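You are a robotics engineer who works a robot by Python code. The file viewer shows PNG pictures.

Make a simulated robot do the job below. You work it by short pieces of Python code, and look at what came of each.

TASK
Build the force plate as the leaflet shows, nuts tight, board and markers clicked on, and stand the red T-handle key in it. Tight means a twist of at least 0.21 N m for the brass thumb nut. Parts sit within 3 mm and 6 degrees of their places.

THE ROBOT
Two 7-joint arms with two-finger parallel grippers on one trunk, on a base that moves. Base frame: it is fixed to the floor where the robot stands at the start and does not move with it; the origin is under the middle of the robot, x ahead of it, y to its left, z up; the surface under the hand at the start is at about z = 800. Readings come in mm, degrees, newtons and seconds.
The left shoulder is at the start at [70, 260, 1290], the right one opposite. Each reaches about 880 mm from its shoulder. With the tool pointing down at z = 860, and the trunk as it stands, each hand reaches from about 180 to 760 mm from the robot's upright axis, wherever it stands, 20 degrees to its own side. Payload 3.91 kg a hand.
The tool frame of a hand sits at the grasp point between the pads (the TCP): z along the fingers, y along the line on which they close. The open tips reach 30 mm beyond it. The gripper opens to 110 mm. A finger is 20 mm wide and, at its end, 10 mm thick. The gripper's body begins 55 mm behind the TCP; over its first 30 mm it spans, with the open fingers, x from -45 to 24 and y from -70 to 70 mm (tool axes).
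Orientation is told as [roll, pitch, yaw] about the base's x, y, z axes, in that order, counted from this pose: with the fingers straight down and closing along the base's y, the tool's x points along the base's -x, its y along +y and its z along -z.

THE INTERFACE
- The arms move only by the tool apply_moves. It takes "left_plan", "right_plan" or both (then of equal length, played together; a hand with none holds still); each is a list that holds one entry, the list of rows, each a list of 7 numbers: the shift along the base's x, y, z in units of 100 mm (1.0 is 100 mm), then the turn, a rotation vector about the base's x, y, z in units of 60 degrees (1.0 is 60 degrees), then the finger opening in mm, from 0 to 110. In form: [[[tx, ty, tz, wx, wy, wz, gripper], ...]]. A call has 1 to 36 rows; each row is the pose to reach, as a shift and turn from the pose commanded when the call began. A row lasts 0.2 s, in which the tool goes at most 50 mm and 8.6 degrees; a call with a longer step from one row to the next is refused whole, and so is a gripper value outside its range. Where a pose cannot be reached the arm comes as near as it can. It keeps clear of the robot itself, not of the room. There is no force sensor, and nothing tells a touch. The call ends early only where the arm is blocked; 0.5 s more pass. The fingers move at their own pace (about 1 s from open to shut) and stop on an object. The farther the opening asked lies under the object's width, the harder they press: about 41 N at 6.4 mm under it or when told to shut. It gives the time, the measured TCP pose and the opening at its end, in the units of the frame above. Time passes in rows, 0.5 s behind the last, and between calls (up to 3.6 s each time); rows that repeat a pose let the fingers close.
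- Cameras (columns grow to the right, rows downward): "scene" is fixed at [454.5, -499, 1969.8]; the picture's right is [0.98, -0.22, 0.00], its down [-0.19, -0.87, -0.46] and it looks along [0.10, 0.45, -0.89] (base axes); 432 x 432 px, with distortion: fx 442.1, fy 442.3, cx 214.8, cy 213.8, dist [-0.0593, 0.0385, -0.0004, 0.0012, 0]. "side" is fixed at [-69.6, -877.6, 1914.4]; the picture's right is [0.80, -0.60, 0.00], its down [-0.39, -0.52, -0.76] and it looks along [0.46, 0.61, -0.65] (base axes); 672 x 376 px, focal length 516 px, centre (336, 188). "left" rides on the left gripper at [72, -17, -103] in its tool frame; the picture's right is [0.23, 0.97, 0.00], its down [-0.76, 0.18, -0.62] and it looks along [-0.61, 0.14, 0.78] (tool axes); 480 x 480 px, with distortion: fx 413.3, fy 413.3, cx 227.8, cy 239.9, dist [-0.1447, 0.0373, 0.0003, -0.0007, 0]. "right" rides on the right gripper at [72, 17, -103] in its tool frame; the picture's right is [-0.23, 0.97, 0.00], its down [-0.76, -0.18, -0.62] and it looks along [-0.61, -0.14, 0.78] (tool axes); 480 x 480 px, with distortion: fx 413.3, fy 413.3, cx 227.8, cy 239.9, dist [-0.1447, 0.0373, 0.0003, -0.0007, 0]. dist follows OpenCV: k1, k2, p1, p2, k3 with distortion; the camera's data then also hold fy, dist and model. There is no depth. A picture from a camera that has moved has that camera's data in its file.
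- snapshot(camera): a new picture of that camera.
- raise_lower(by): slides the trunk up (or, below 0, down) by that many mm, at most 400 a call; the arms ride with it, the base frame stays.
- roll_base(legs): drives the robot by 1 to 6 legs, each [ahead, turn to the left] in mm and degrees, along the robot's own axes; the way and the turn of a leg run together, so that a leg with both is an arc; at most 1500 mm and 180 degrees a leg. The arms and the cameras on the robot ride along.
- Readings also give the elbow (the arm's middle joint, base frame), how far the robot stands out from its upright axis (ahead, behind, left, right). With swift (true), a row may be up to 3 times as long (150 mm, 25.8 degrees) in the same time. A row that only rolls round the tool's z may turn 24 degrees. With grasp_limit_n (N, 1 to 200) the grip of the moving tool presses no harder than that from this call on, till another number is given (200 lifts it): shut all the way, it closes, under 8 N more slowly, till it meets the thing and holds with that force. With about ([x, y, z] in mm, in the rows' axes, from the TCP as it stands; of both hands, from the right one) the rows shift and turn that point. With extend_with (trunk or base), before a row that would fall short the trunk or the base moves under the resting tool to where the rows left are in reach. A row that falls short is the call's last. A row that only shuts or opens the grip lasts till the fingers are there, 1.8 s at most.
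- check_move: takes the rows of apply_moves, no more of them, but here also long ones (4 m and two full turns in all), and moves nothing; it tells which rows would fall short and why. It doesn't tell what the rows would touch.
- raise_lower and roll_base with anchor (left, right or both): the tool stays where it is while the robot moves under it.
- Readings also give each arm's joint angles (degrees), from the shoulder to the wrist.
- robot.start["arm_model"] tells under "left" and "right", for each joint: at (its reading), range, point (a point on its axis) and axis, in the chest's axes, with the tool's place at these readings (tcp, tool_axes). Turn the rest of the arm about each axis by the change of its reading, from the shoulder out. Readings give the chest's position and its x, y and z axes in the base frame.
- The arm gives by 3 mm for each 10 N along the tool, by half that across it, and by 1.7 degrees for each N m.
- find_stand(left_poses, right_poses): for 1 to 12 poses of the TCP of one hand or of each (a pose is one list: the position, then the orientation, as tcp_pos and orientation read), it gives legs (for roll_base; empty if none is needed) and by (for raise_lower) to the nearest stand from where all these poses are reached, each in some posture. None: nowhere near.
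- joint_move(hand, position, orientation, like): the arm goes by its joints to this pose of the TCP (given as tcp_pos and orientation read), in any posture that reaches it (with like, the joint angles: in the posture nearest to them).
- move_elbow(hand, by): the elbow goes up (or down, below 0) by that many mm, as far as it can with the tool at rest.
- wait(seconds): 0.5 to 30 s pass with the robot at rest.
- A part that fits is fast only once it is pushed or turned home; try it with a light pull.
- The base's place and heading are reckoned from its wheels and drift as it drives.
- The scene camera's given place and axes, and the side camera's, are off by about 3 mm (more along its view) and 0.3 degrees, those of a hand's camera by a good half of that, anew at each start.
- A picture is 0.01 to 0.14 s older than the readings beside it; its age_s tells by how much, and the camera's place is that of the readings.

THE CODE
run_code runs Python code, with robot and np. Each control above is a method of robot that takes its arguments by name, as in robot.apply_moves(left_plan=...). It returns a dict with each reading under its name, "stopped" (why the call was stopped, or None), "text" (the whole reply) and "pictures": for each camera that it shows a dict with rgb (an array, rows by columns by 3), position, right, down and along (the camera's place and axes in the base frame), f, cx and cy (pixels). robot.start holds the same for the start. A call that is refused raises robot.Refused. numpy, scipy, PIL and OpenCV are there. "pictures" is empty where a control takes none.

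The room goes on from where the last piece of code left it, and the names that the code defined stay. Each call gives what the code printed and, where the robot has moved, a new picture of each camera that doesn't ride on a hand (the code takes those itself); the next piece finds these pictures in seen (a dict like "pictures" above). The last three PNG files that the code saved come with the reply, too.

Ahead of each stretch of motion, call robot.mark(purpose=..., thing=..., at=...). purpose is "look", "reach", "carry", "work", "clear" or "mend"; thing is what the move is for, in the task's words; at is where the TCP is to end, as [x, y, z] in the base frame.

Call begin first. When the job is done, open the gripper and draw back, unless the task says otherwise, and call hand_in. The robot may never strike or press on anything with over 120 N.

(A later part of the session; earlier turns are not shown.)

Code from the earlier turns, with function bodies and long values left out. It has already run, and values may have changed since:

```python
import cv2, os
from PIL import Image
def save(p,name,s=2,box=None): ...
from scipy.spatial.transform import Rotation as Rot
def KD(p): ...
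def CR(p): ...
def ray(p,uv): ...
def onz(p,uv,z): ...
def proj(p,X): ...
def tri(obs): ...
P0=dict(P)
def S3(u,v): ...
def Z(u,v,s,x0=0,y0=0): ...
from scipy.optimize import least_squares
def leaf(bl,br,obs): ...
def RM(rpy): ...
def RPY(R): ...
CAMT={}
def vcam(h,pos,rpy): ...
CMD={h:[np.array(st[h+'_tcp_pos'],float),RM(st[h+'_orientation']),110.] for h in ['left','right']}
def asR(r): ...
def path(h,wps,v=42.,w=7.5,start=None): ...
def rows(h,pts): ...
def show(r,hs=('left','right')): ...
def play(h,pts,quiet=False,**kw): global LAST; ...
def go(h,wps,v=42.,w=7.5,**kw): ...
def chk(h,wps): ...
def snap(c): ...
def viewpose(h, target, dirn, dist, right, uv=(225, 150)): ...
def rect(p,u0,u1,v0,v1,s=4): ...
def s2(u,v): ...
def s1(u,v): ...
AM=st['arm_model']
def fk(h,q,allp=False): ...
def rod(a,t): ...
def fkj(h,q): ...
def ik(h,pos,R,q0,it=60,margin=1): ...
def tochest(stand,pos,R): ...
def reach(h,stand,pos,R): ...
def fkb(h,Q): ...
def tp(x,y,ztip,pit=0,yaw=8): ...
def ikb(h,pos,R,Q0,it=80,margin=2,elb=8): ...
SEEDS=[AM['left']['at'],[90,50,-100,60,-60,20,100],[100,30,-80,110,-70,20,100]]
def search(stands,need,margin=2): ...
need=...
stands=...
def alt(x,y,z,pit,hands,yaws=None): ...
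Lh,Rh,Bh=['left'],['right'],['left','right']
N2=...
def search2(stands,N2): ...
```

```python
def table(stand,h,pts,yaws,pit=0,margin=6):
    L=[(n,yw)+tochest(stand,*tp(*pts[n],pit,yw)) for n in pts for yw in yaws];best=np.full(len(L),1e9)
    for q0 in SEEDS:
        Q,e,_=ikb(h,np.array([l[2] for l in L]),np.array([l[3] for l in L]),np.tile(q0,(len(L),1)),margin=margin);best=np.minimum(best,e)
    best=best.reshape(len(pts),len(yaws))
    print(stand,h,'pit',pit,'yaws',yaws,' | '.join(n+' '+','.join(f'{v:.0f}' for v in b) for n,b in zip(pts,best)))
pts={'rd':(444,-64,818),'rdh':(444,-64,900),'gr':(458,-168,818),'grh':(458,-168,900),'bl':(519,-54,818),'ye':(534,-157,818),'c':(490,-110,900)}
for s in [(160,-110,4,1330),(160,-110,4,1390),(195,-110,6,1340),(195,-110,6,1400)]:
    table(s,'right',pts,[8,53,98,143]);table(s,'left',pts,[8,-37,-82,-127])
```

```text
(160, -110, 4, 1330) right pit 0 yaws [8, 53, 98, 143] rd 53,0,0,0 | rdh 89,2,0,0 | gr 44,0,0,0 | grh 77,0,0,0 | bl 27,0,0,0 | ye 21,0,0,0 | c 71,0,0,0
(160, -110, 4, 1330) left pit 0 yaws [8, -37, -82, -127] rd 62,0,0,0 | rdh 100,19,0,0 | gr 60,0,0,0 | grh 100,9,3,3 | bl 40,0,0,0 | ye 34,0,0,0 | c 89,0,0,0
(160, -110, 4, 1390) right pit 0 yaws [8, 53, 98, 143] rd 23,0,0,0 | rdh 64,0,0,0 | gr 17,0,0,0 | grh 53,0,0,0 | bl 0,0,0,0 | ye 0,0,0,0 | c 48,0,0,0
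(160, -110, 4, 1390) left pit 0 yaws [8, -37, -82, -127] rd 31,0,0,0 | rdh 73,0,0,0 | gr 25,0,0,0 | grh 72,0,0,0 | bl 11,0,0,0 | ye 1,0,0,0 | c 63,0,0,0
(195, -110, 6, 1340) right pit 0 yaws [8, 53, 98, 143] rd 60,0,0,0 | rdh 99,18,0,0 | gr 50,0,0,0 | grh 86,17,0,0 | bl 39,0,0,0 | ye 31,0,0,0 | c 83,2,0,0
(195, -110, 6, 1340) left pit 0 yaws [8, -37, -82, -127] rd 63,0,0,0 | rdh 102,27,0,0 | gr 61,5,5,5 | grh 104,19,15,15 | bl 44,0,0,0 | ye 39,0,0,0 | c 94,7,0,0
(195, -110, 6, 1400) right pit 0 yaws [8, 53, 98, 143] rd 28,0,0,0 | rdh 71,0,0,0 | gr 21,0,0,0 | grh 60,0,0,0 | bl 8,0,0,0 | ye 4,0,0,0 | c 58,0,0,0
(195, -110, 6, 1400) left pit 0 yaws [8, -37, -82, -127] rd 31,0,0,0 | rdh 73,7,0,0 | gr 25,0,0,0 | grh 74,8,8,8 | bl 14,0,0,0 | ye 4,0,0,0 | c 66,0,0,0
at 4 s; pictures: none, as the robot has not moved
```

```python
robot.mark(purpose='reach',thing='blue load cell',at=[530,350,1010])
go('left',[((393,427,1000),(0,0,3),None)],v=45)
r=robot.roll_base(legs=[[0,-33],[208,0],[0,38]]);LAST=r
print(r['text'])
def resync(r):
    for h in Bh: CMD[h]=[np.array(r[h+'_tcp_pos'],float),RM(r[h+'_orientation']),CMD[h][2]]
resync(r)
L1=snap('left');R1=snap('right')
save(L1,'l.png',2);save(R1,'r.png',2)
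```

```text
left pos [393.1, 424.2, 998.7] ori [0.3, 0.0, 3.0] open 109.8 err [ 0.1 -2.8 -1.3] q [105.4, 66.2, -116.8, 124.2, -76.3, -2.1, 149.2]
t 6.9 stopped None chest [0.8, 0.5, 1289.2]
clock: 12.6
left_tcp_pos: [524.3, 346.7, 999.6]
left_orientation: [0.3, -0.1, 8.4]
left_opening: 109.8
left_joint angles: [105.3, 66.3, -116.6, 124.2, -76.3, -2.1, 149.6]
left_elbow: [360.7, 506.6, 1322.9]
right_tcp_pos: [550.0, -188.7, 1217.4]
right_orientation: [0.0, 0.0, 5.1]
right_opening: 110.0
right_joint angles: [120.2, 19.2, -83.4, 128.7, -83.8, 32.3, -157.0]
right_elbow: [584.9, -427.9, 1477.8]
trunk travel left (down, up): [-800.0, 140.0]
robot x, y, heading: [167.6, -108.9, 5.0]
stands out: [466.0, 284.0, 672.0, 424.0]
chest position: [171.1, -110.2, 1290.3]
chest axes: [[0.996, 0.0898, -0.0002], [-0.0898, 0.996, 0.0002], [0.0002, -0.0002, 1.0]]
at 13 s; pictures: scene, side, l.png, r.png
```

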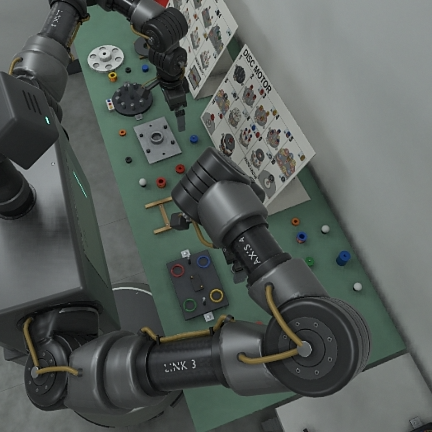

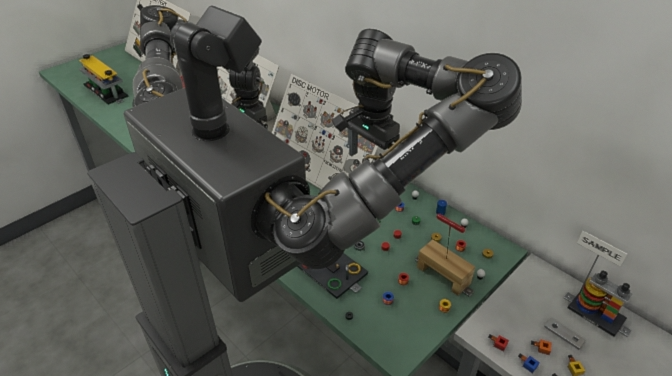

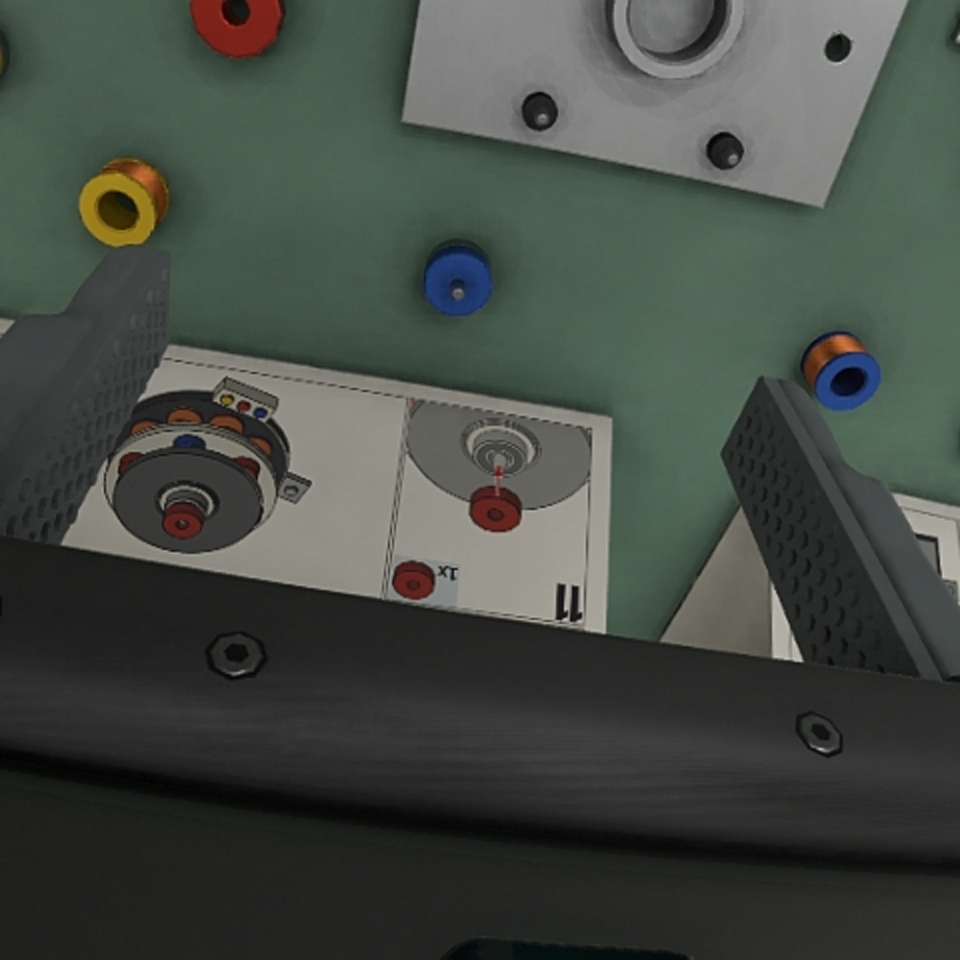

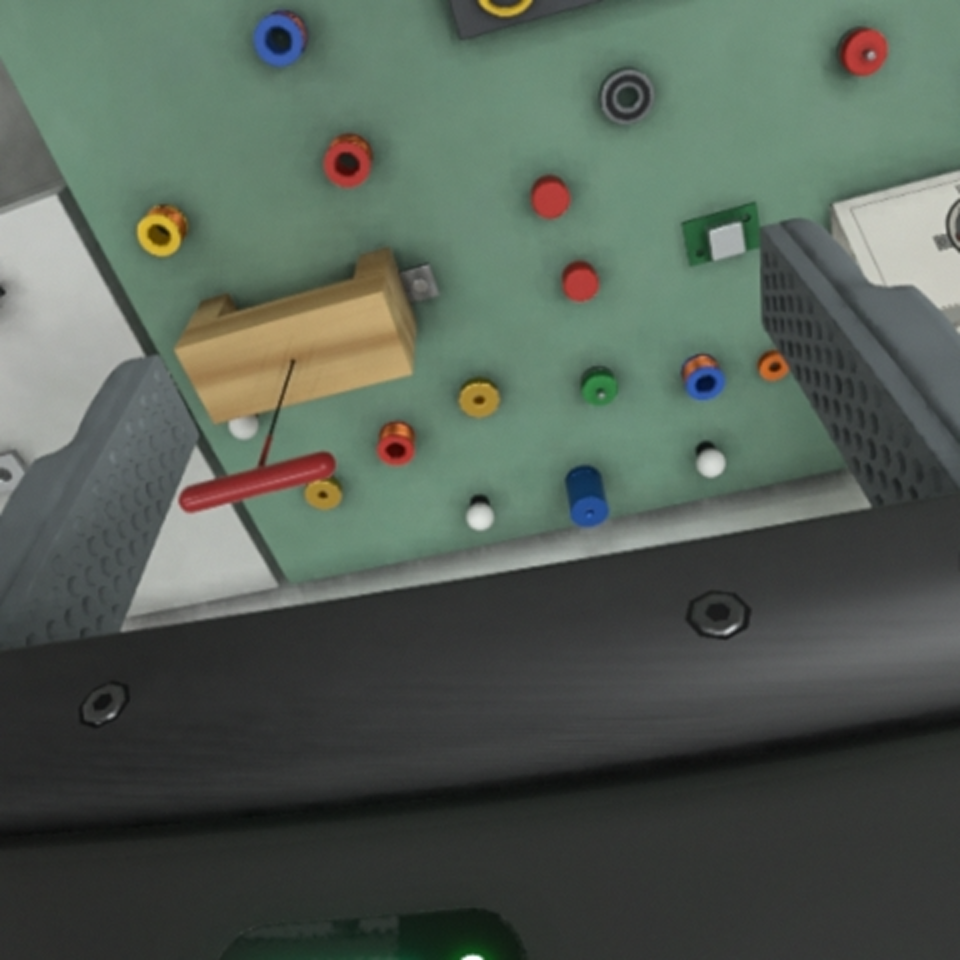

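```python
r=robot.snapshot(camera='left');print(r.keys());L1b=r['pictures']['left'];print(L1['position'],L1b['position'])
print('cell_b',onz(L1,Z(458,281,2),813),onz(P0['left'],Z(659,151,2),813))
print('coil',onz(L1,Z(849,381,2),820),onz(P0['left'],Z(937,189,2),820))
print('plate corner',onz(L1,Z(403,121,2),805),onz(P0['left'],Z(618,41,2),805),onz(L1,Z(823,207,2),805),onz(P0['left'],Z(904,66,2),805))
print('bearing',onz(R1,Z(627,97,2),810),onz(P0['right'],Z(557,360,2),810))
print('cell_r',onz(R1,Z(865,52,2),813),onz(P0['left'],Z(77,53,2),813))
print('coil',onz(R1,Z(280,41,2),820),onz(P0['right'],Z(266,349,2),820))
save(L1,'a.png',10,(190,100,280,180));save(L1,'b.png',5,(190,0,480,120));save(R1,'c.png',5,(200,80,420,290))
```

```text
dict_keys(['stopped', 'text', 'taken', 'pictures'])
[ 454.8  319.6 1102.9] [ 454.8  319.6 1102.9]
cell_b [580.18 371.36 813.  ] [580.82 368.86 813.  ]
coil [556.69 536.55 820.  ] [555.36 532.08 820.  ]
plate corner [533.52 332.16 805.  ] [532.7  329.85 805.  ] [501.99 489.44 805.  ] [501.25 486.59 805.  ]
bearing [604.33 -91.83 810.  ] [604.92 -91.29 810.  ]
cell_r [590.9   50.24 813.  ] [597.29  52.23 813.  ]
coil [ 543.42 -285.95  820.  ] [ 543.47 -286.51  820.  ]
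at 13 s; pictures: a.png, b.png, c.png
```

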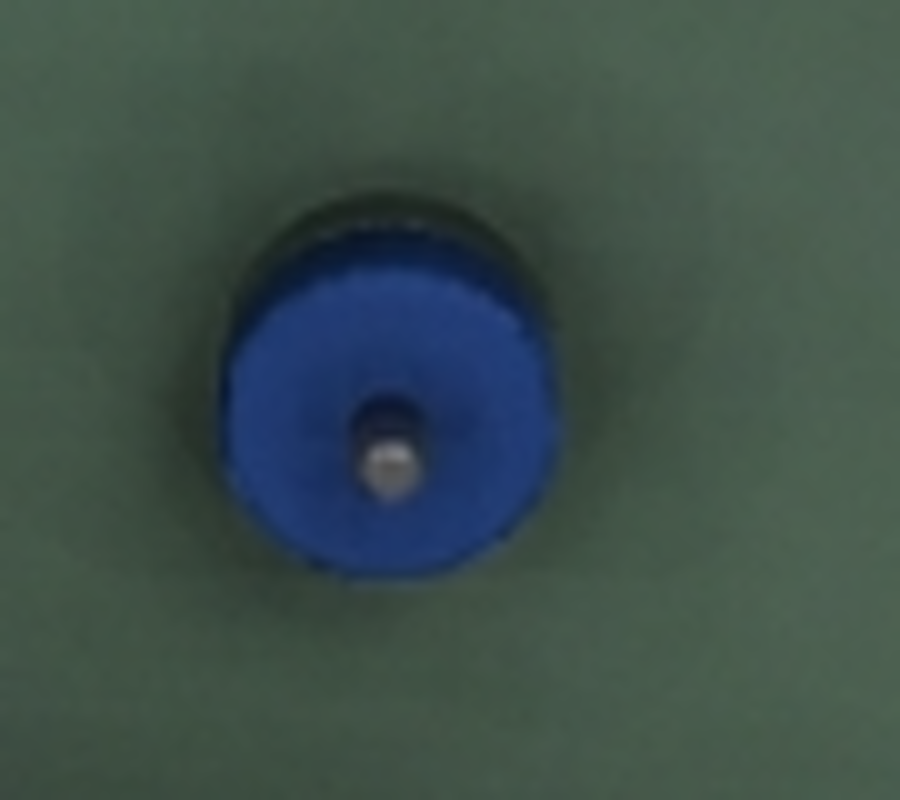

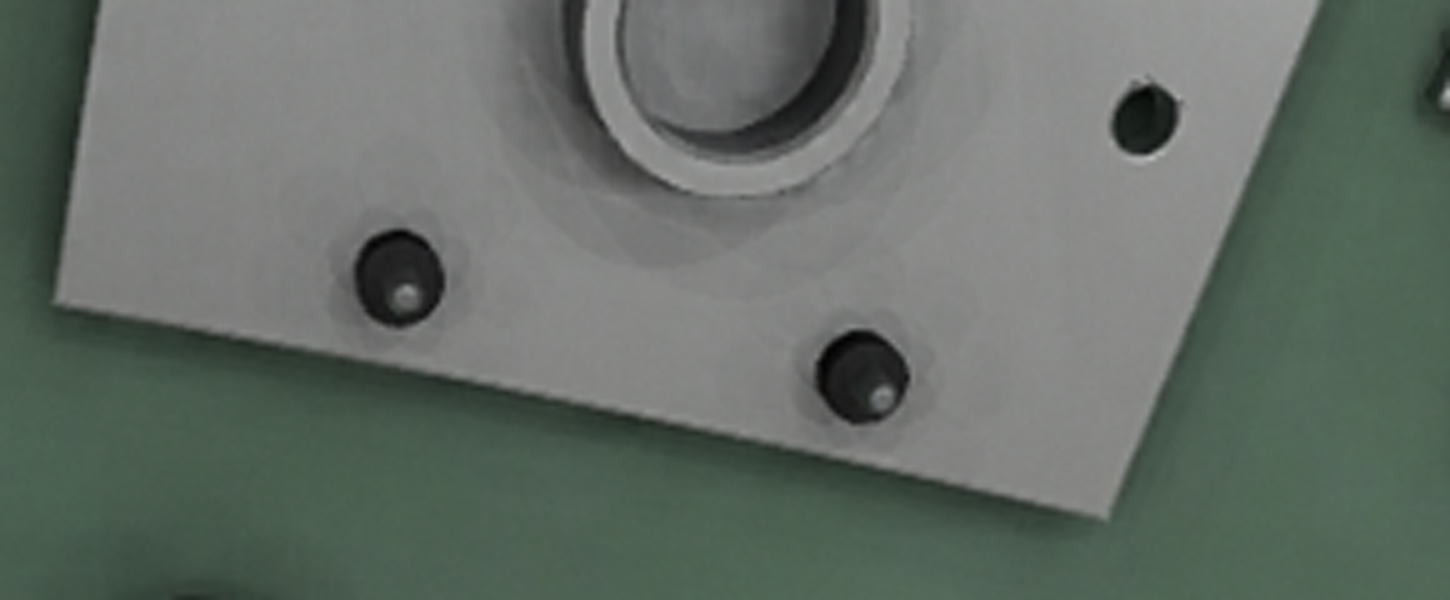

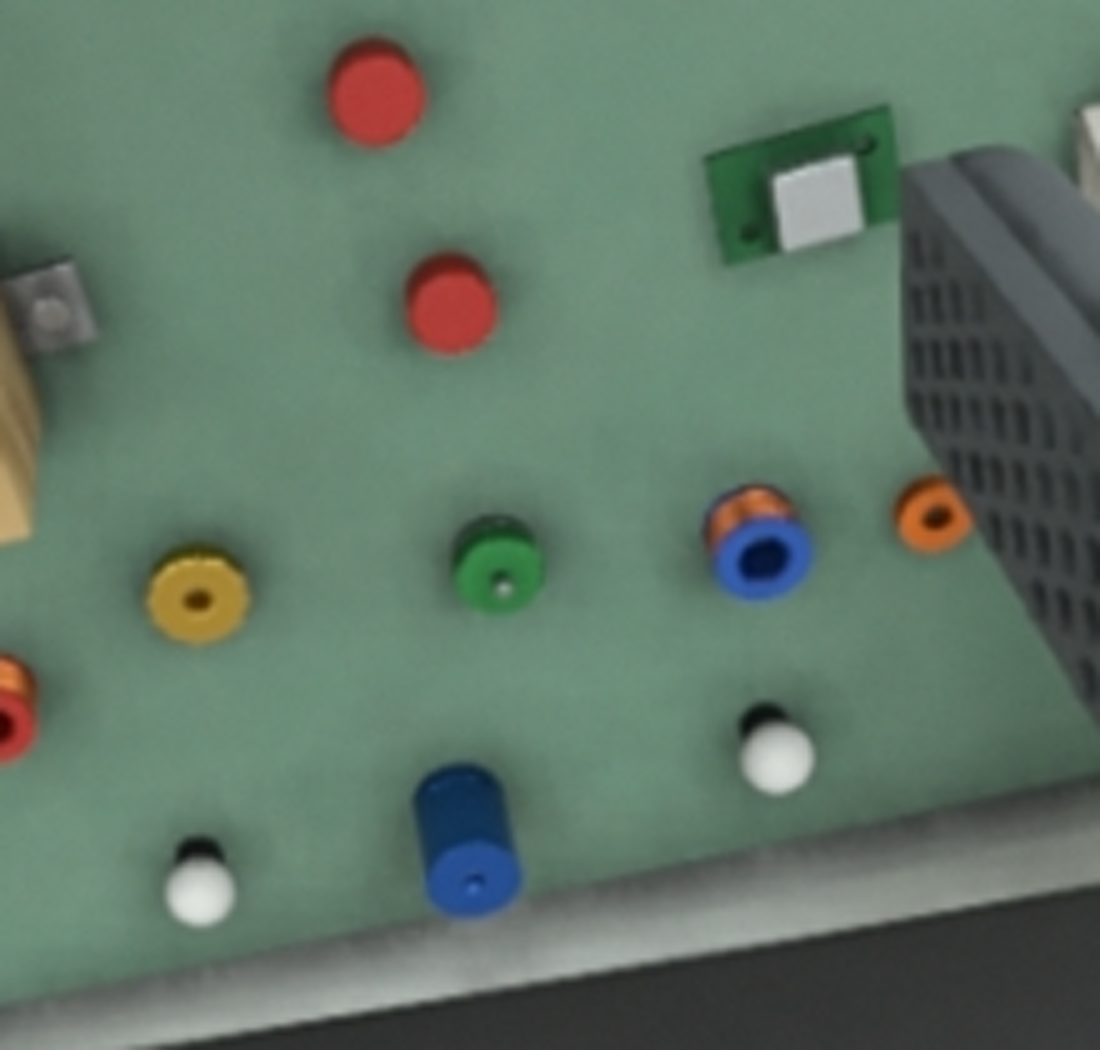

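```python
def spath(h,wps,v=44.,w=7.8,blend=30.,start=None,ease=(.5,.5,.2)):
    """smooth path; wps (pos,rot,grip[,v]); corners rounded by blend mm; eased at both ends"""
    p,R,g=start if start is not None else CMD[h]
    K=[(np.array(p,float),R,g,v)]
    for wp in wps:
        p=p if wp[0] is None else np.array(wp[0],float);R=R if wp[1] is None else asR(wp[1]);g=g if wp[2] is None else wp[2]
        K.append((p,R,g,wp[3] if len(wp)>3 else v))
    n=len(K)-1;M=60;D=[]
    ln=[np.linalg.norm(K[i+1][0]-K[i][0]) for i in range(n)]
    for i in range(n):
        rv=Rot.from_matrix(K[i+1][1]@K[i][1].T).as_rotvec()
        for t in np.linspace(0,1,M+1)[(0 if i==0 else 1):]:
            q=K[i][0]+(K[i+1][0]-K[i][0])*t
            for j,d in((i,t*ln[i]),(i+1,-(1-t)*ln[i])):
                if 0<j<n and ln[j-1]>1e-6 and ln[j]>1e-6:
                    b=min(blend,ln[j-1]/2,ln[j]/2)
                    if abs(d)<b:
                        u=(d+b)/(2*b);c=K[j][0];a0=c-(c-K[j-1][0])/ln[j-1]*b;a1=c+(K[j+1][0]-c)/ln[j]*b
                        q=(1-u)**2*a0+2*u*(1-u)*c+u*u*a1
            D.append((q,Rot.from_rotvec(rv*t).as_matrix()@K[i][1],K[i][2]+(K[i+1][2]-K[i][2])*t,K[i+1][3],np.degrees(np.linalg.norm(rv))/M))
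    s=[0]
    for a,b in zip(D[:-1],D[1:]): s.append(s[-1]+max(np.linalg.norm(b[0]-a[0])/b[3],b[4]/w,1e-6))
    s=np.array(s);T=s[-1]
    e0=[ease[0]];e1=list(ease[1:])
    mid=max(0,int(np.ceil(T-sum(e0)-sum(e1))));steps=np.array(e0+[1.]*mid+e1);ts=np.cumsum(steps)/steps.sum()*T
    out=[]
    for t in ts:
        i=min(max(np.searchsorted(s,t),1),len(s)-1);u=np.clip((t-s[i-1])/(s[i]-s[i-1]),0,1);a,b=D[i-1],D[i]
        out.append((a[0]+(b[0]-a[0])*u,Rot.from_rotvec(Rot.from_matrix(b[1]@a[1].T).as_rotvec()*u).as_matrix()@a[1],a[2]+(b[2]-a[2])*u))
    out[-1]=(K[-1][0],K[-1][1],K[-1][2])
    return out
def go(h,wps,v=44.,w=7.8,blend=30.,**kw): return play(h,spath(h,wps,v,w,blend),**kw)
def chk(h,wps,full=False):
    pts=path(h,wps,v=60,w=15)
    r=robot.check_move(**{h+'_plan':[rows(h,pts)]}); print(r['text']); return r
PICS={'left':[],'right':[]}
def snap(c):
    r=robot.snapshot(camera=c); p=r['pictures'][c]
    if c in Bh:
        p['tcp']=np.array(LAST[c+'_tcp_pos']);p['R']=RM(LAST[c+'_orientation']);p['cmd']=CMD[c][0].copy();p['cmdR']=CMD[c][1].copy();p['h']=c;p['open']=LAST[c+'_opening'];p['q']=LAST[c+'_joint angles']
        p['id']=len(PICS[c]);PICS[c].append(p)
    return p
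for p,h in((L1,'left'),(R1,'right')):
    p.update(cmd=p['tcp'],cmdR=p['R'],h=h,open=110,id=0);PICS[h].append(p)
robot.mark(purpose='reach',thing='blue load cell',at=[578,371,895])
chk('left',[((578,371,895),(0,0,-30),46)])
go('left',[((578,371,895),(0,0,-30),46)])
L2=snap('left');save(L2,'l.png',2)
print(L2['R'].T@(L2['position']-L2['tcp']),L2['cmdR'].T@(L2['position']-L2['cmd']))
```

```text
every row is in reach
left pos [577.9, 370.5, 894.2] ori [-0.2, -0.1, -29.9] open 46.4 err [-0.1 -0.5 -0.8] q [91.0, 58.3, -121.1, 101.9, -60.0, -5.3, 96.9]
t 14.8 stopped None chest [170.2, -109.0, 1291.0]
[  72.95  -16.22 -103.17] [  72.93  -16.47 -102.3 ]
at 15 s; pictures: scene, side, l.png
```

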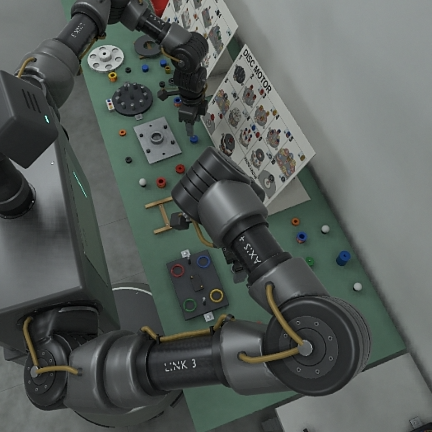

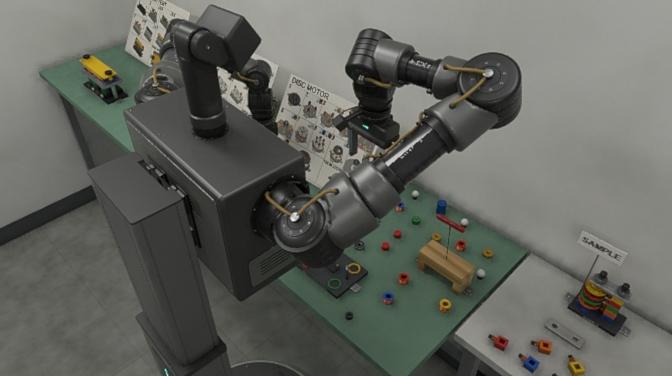

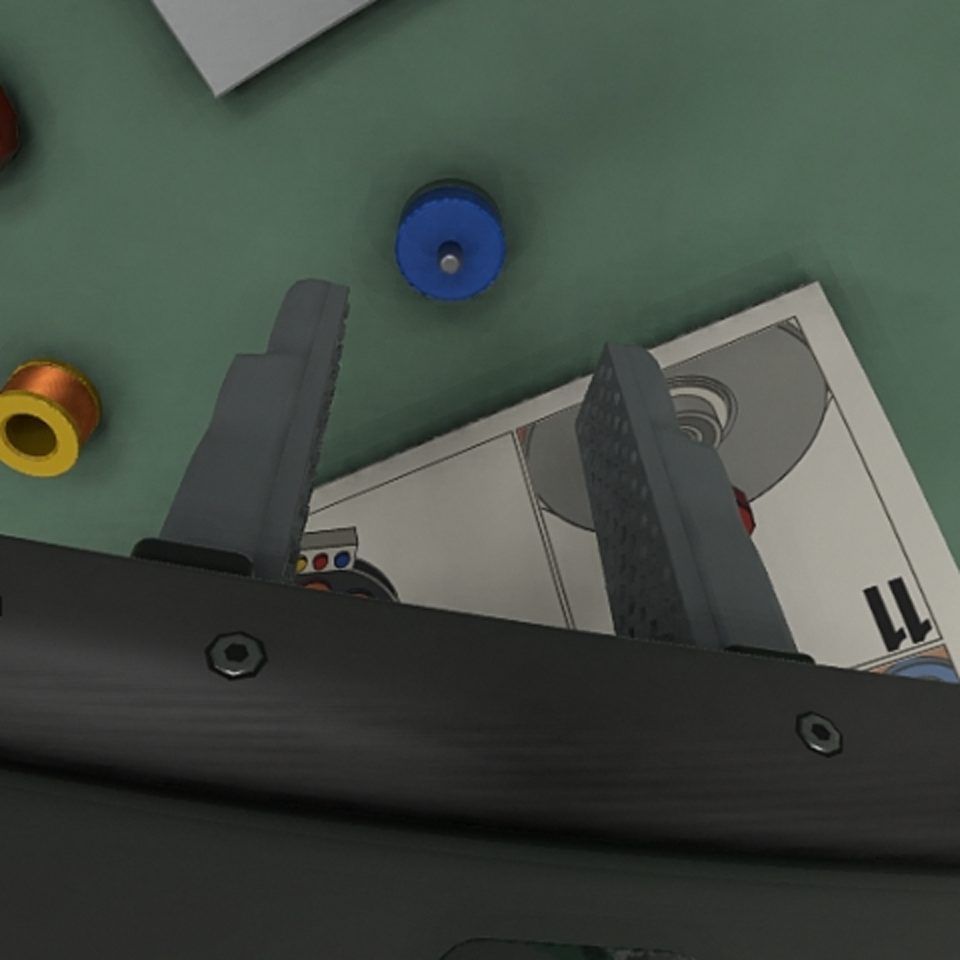

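```python
TC={'left':np.array([73.0,-16.4,-103.4]),'right':np.array([73.0,16.4,-103.4])}
def toolcam(h):
    p=dict(P0[h]);p['position']=TC[h];p['right'],p['down'],p['along']=CAMT[h][1].T;return p
for h in Bh:
    for o in (109.8,46.4):
        print(h,o,[(np.round(proj(toolcam(h),[x,s*o/2,30])*2+.5)).tolist() for s in(-1,1) for x in(10,-10)])
def crop(p,c,r=30,s=10,gain=1.6,marks=None):
    x0,y0=int(c[0])-r,int(c[1])-r
    im=cv2.copyMakeBorder(p['rgb'],200,200,200,200,cv2.BORDER_CONSTANT)[y0+200:y0+200+2*r,x0+200:x0+200+2*r]
    im=cv2.resize(im,None,fx=s,fy=s,interpolation=cv2.INTER_CUBIC);im=np.clip(255*(im/255.*gain)**.9,0,255).astype(np.uint8)
    for k in range((x0//10+1)*10,x0+2*r,10):
        u=int((k-x0+.5)*s);cv2.line(im,(u,0),(u,8),(255,255,0),1);cv2.putText(im,str(k),(u-12,20),0,.4,(255,255,0))
    for k in range((y0//10+1)*10,y0+2*r,10):
        u=int((k-y0+.5)*s);cv2.line(im,(0,u),(8,u),(255,255,0),1);cv2.putText(im,str(k),(10,u+4),0,.4,(255,255,0))
    for pts,col in (marks or []):
        for q in np.array(pts).reshape(-1,2): cv2.circle(im,(int((q[0]-x0+.5)*s),int((q[1]-y0+.5)*s)),1,col,-1)
    return im
def sheet(ims,name,cols=3):
    ims=list(ims)
    while len(ims)%cols: ims.append(np.zeros_like(ims[0]))
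    Image.fromarray(np.vstack([np.hstack(ims[i:i+cols]) for i in range(0,len(ims),cols)])).save(name)
def fm(h,o): return [(proj(toolcam(h),[[x,s*o/2,30] for s in(-1,1) for x in np.linspace(-10,10,5)]),(255,0,0))]
sheet([crop(L1,(80,150),36,8,marks=fm('left',109.8)),crop(L1,(375,205),36,8,marks=fm('left',109.8)),crop(L2,(165,160),36,8,marks=fm('left',46.4)),crop(L2,(305,195),36,8,marks=fm('left',46.4))],'a.png',2)
sheet([crop(R1,(85,200),36,8,1.2,marks=fm('right',110)),crop(R1,(390,138),36,8,1.2,marks=fm('right',110))],'b.png',2)
```

```text
left 109.8 [[154.0, 235.0], [152.0, 336.0], [748.0, 363.0], [706.0, 446.0]]
left 46.4 [[336.0, 271.0], [320.0, 368.0], [591.0, 326.0], [558.0, 415.0]]
right 109.8 [[162.0, 363.0], [204.0, 446.0], [756.0, 235.0], [759.0, 335.0]]
right 46.4 [[320.0, 326.0], [353.0, 415.0], [575.0, 271.0], [590.0, 367.0]]
at 15 s; pictures: a.png, b.png
```

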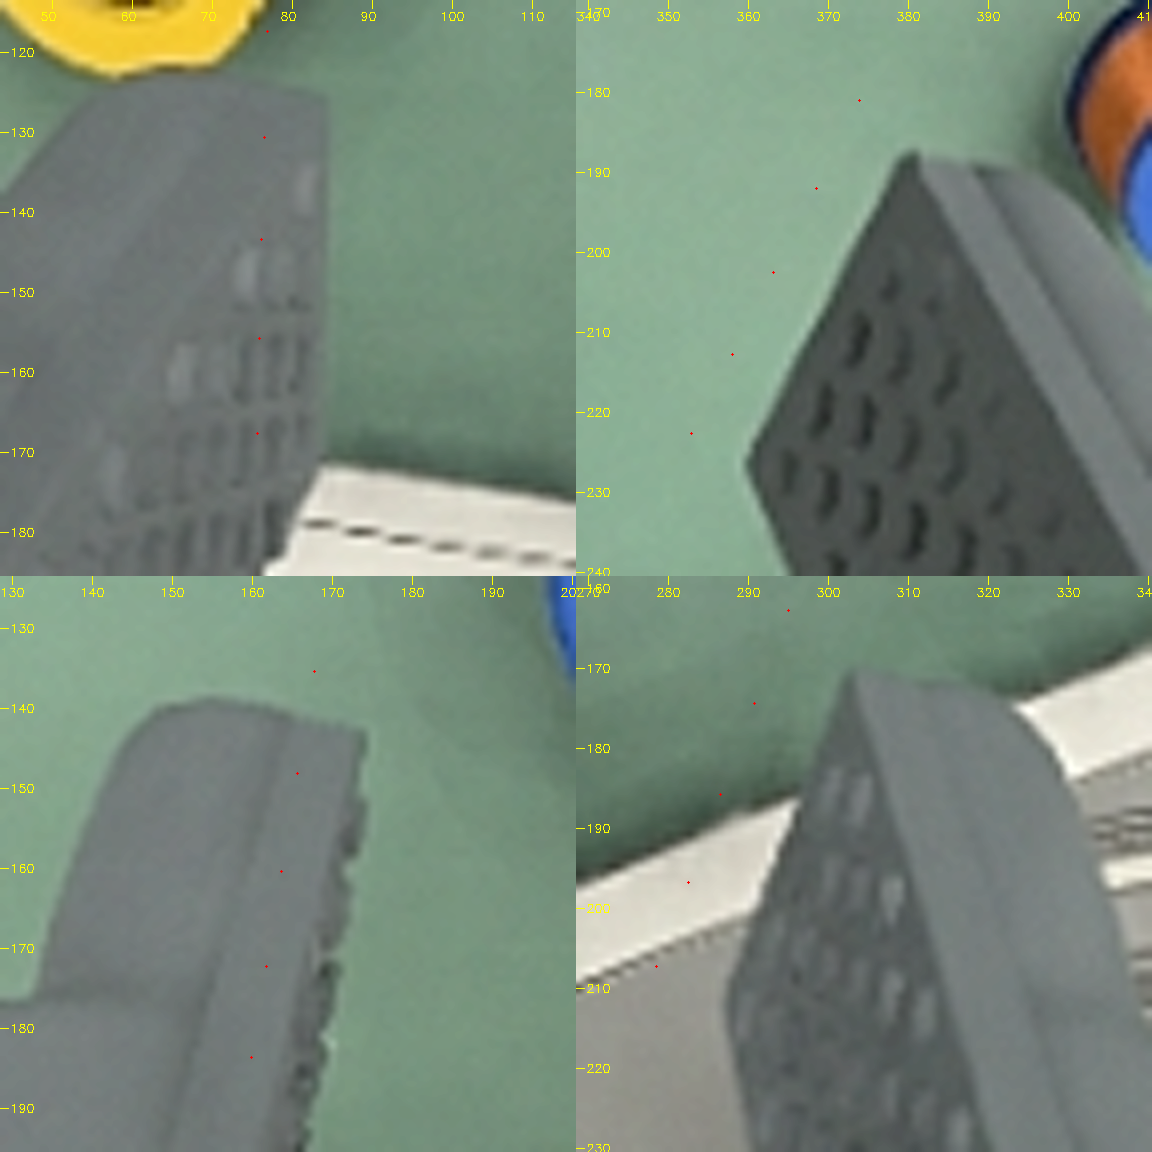

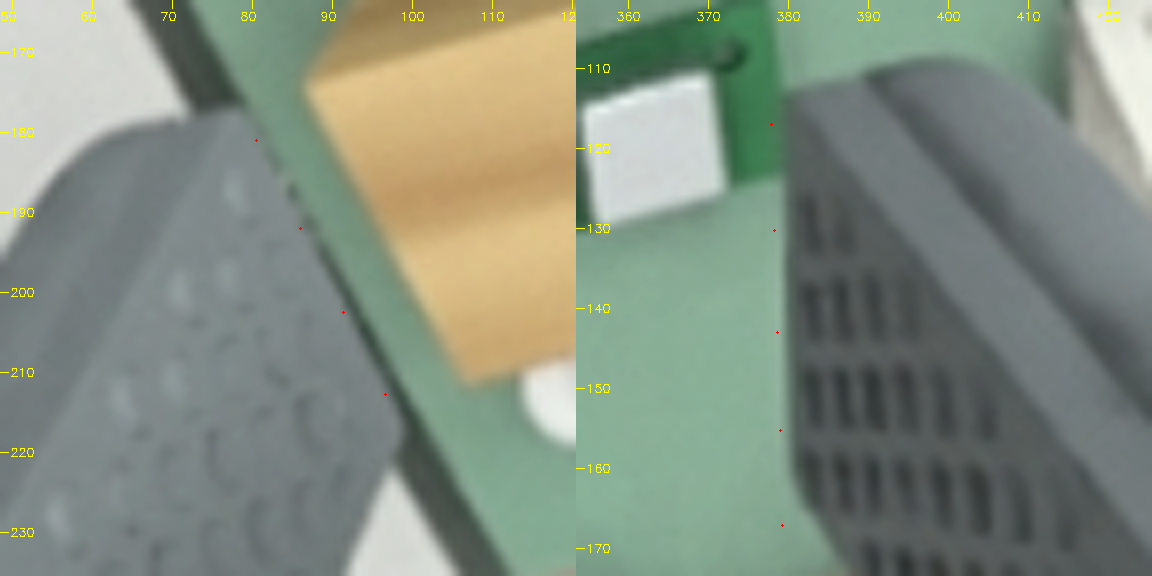

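```python
from scipy.ndimage import map_coordinates, gaussian_filter1d
MNT={h:np.zeros(6) for h in Bh}   # camera-frame shift (mm) and turn (deg)
def corr(p,m=None,dp=None):
    h=p.get('h')
    if h is None: return p
    m=MNT[h] if m is None else m
    M=CR(p);q=dict(p);q.pop('h');q['hand']=h
    pos=p['position']+M@m[:3];M=M@Rot.from_rotvec(np.radians(m[3:])).as_matrix()
    if dp is not None:
        pos=pos+dp[:3];M=Rot.from_rotvec(np.radians(dp[3:])).as_matrix()@M
    q['position']=pos;q['right'],q['down'],q['along']=M.T;return q
def tcam(h,rgb=None):
    p=toolcam(h);p['h']=h
    if rgb is not None:p['rgb']=rgb
    return corr(p)
def circ(c,r,a,R=None):
    d=np.c_[np.cos(a),np.sin(a),0*a]*r
    return np.array(c)+(d if R is None else d@R.T)
def edges(p,uv,nrm,srch,ch,sign):
    t=np.arange(-srch-1.5,srch+1.51,.25);S=uv[:,None]+nrm[:,None]*t[None,:,None];tg=np.c_[-nrm[:,1],nrm[:,0]]
    im=p['rgb'].astype(float)
    pr=np.mean([np.stack([map_coordinates(im[...,k],[(S+tg[:,None]*o)[...,1],(S+tg[:,None]*o)[...,0]],order=1,mode='nearest') for k in range(3)],-1) for o in(-.7,0,.7)],0)
    g=gaussian_filter1d(pr,2.4,axis=1,order=1)*4
    if ch is None: g=np.linalg.norm(g,axis=2)
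    else:
        g=g@np.array(ch,float); g=np.abs(g) if sign==0 else -sign*g
    gw=g*np.exp(-.5*(t/(srch*1.2))**2);gw[:,np.abs(t)>srch]=-1e9
    i=gw.argmax(1);k=np.arange(len(uv))
    for _ in range(3):
        i=np.clip(np.where(g[k,i+1]>g[k,i],i+1,np.where(g[k,i-1]>g[k,i],i-1,i)),1,len(t)-2)
    a,b,c=g[k,i-1],g[k,i],g[k,i+1];off=np.clip(.5*(a-c)/np.minimum(a-2*b+c,-1e-6),-1,1)
    E=uv+nrm*(t[i]+off*.25)[:,None]
    ok=(uv.min(1)>2)&(uv.max(1)<477)&(b>1.0)
    return E,b,ok
LUM=(.3,.59,.11)
def fitc(p,c,r,arc=None,srch=(5,2.5,1.5),ch=None,sign=0,fixr=False,R=None,n=72):
    """horizontal circle at fixed height. arc: list of image angles (deg, 0=right, 90=down). sign +1: inside brighter"""
    c=np.array(c,float);R=np.eye(3) if R is None else R
    for s in srch:
        a=np.linspace(0,2*np.pi,n,endpoint=False);uv=proj(p,circ(c,r,a,R));cu=proj(p,c)
        tg=np.roll(uv,-1,0)-np.roll(uv,1,0);nr=np.c_[tg[:,1],-tg[:,0]];nr/=np.linalg.norm(nr,axis=1)[:,None];nr*=np.sign(np.sum(nr*(uv-cu),1))[:,None]
        E,b,ok=edges(p,uv,nr,s,ch,sign)
        if arc is not None:
            an=np.degrees(np.arctan2(*(uv-cu).T[::-1]));ok&=np.any([(an-a0)%360<=(a1-a0) for a0,a1 in arc],0)
        E=E[ok];wt=np.sqrt(np.minimum(b[ok]/np.median(b[ok]),1))
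        d=ray(p,E)@R;o=R.T@(p['position']-c);X=o[:2]+d[:,:2]*(-o[2]/d[:,2])[:,None];sc=np.linalg.norm(o)/413
        f=lambda x:wt*(np.linalg.norm(X-x[:2],axis=1)-(r if fixr else x[2]))/sc
        so=least_squares(f,[0,0] if fixr else [0,0,r],loss='cauchy',f_scale=.35 if s<3 else .8)
        c=c+R@np.r_[so.x[:2],0];r=r if fixr else so.x[2]
    return dict(c=c,r=r,uv=proj(p,c),E=E,res=np.median(np.abs(so.fun)),n=len(E),curve=proj(p,circ(c,r,np.linspace(0,2*np.pi,90),R)))
def viz(p,fs,r=36,s=7,gain=1.5,c=None):
    fs=fs if isinstance(fs,list) else [fs]
    return crop(p,fs[0]['uv'] if c is None else c,r,s,gain,marks=[m for f in fs for m in [(f['E'],(0,255,255)),(f['curve'][::2],(255,0,0)),(f['uv'],(255,255,255))]])
def fat(p,uv,z,r,**k):
    q=corr(p);f=fitc(q,onz(q,uv,z),r,**k);print(f['c'],'r %.2f res %.2f n %d'%(f['r'],f['res'],f['n']),f['uv']);return f
PL0=dict(P0['left'],h='left',id='p0');PR0=dict(P0['right'],h='right',id='p0')
F={}
F['b0']=fat(PL0,Z(659,151,2),814,13,ch=(0,0,1),sign=1);F['b1']=fat(L1,Z(458,281,2),814,13,ch=(0,0,1),sign=1);F['b2']=fat(L2,Z(450,248,2),814,13,ch=(0,0,1),sign=1)
F['y0']=fat(PL0,Z(431,123,2),822,14,ch=(1,1,0),sign=1);F['y1']=fat(L1,Z(118,209,2),822,14,ch=(1,1,0),sign=1);F['y2']=fat(L2,Z(32,434,2),822,14,ch=(1,1,0),sign=1)
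sheet([viz(p,F[k]) for p,k in((PL0,'b0'),(L1,'b1'),(L2,'b2'),(PL0,'y0'),(L1,'y1'),(L2,'y2'))],'a.png')
sheet([crop(PL0,(309,20),12,20),crop(L1,(201,60),12,20),crop(L2,(109,48),12,20),crop(PL0,(384,122),12,20),crop(L1,(305,208),12,20),crop(L2,(409,141),12,20),crop(PL0,(452,33),12,20),crop(L1,(411,103),12,20),crop(L2,(224,125),36,20)[::3,::3]],'b.png')
```

```text
[580.15 368.67 814.  ] r 12.32 res 0.08 n 72 [329.49  74.89]
[580.99 371.36 814.  ] r 12.55 res 0.12 n 72 [228.36 141.71]
[579.68 368.73 814.  ] r 12.55 res 0.17 n 72 [224.78 124.57]
[594.1  242.77 822.  ] r 13.86 res 0.07 n 72 [214.69  61.46]
[593.86 246.03 822.  ] r 13.71 res 0.09 n 72 [ 58.06 105.33]
[592.48 245.44 822.  ] r 13.63 res 0.09 n 48 [ 14.18 218.07]
at 15 s; pictures: a.png, b.png
```

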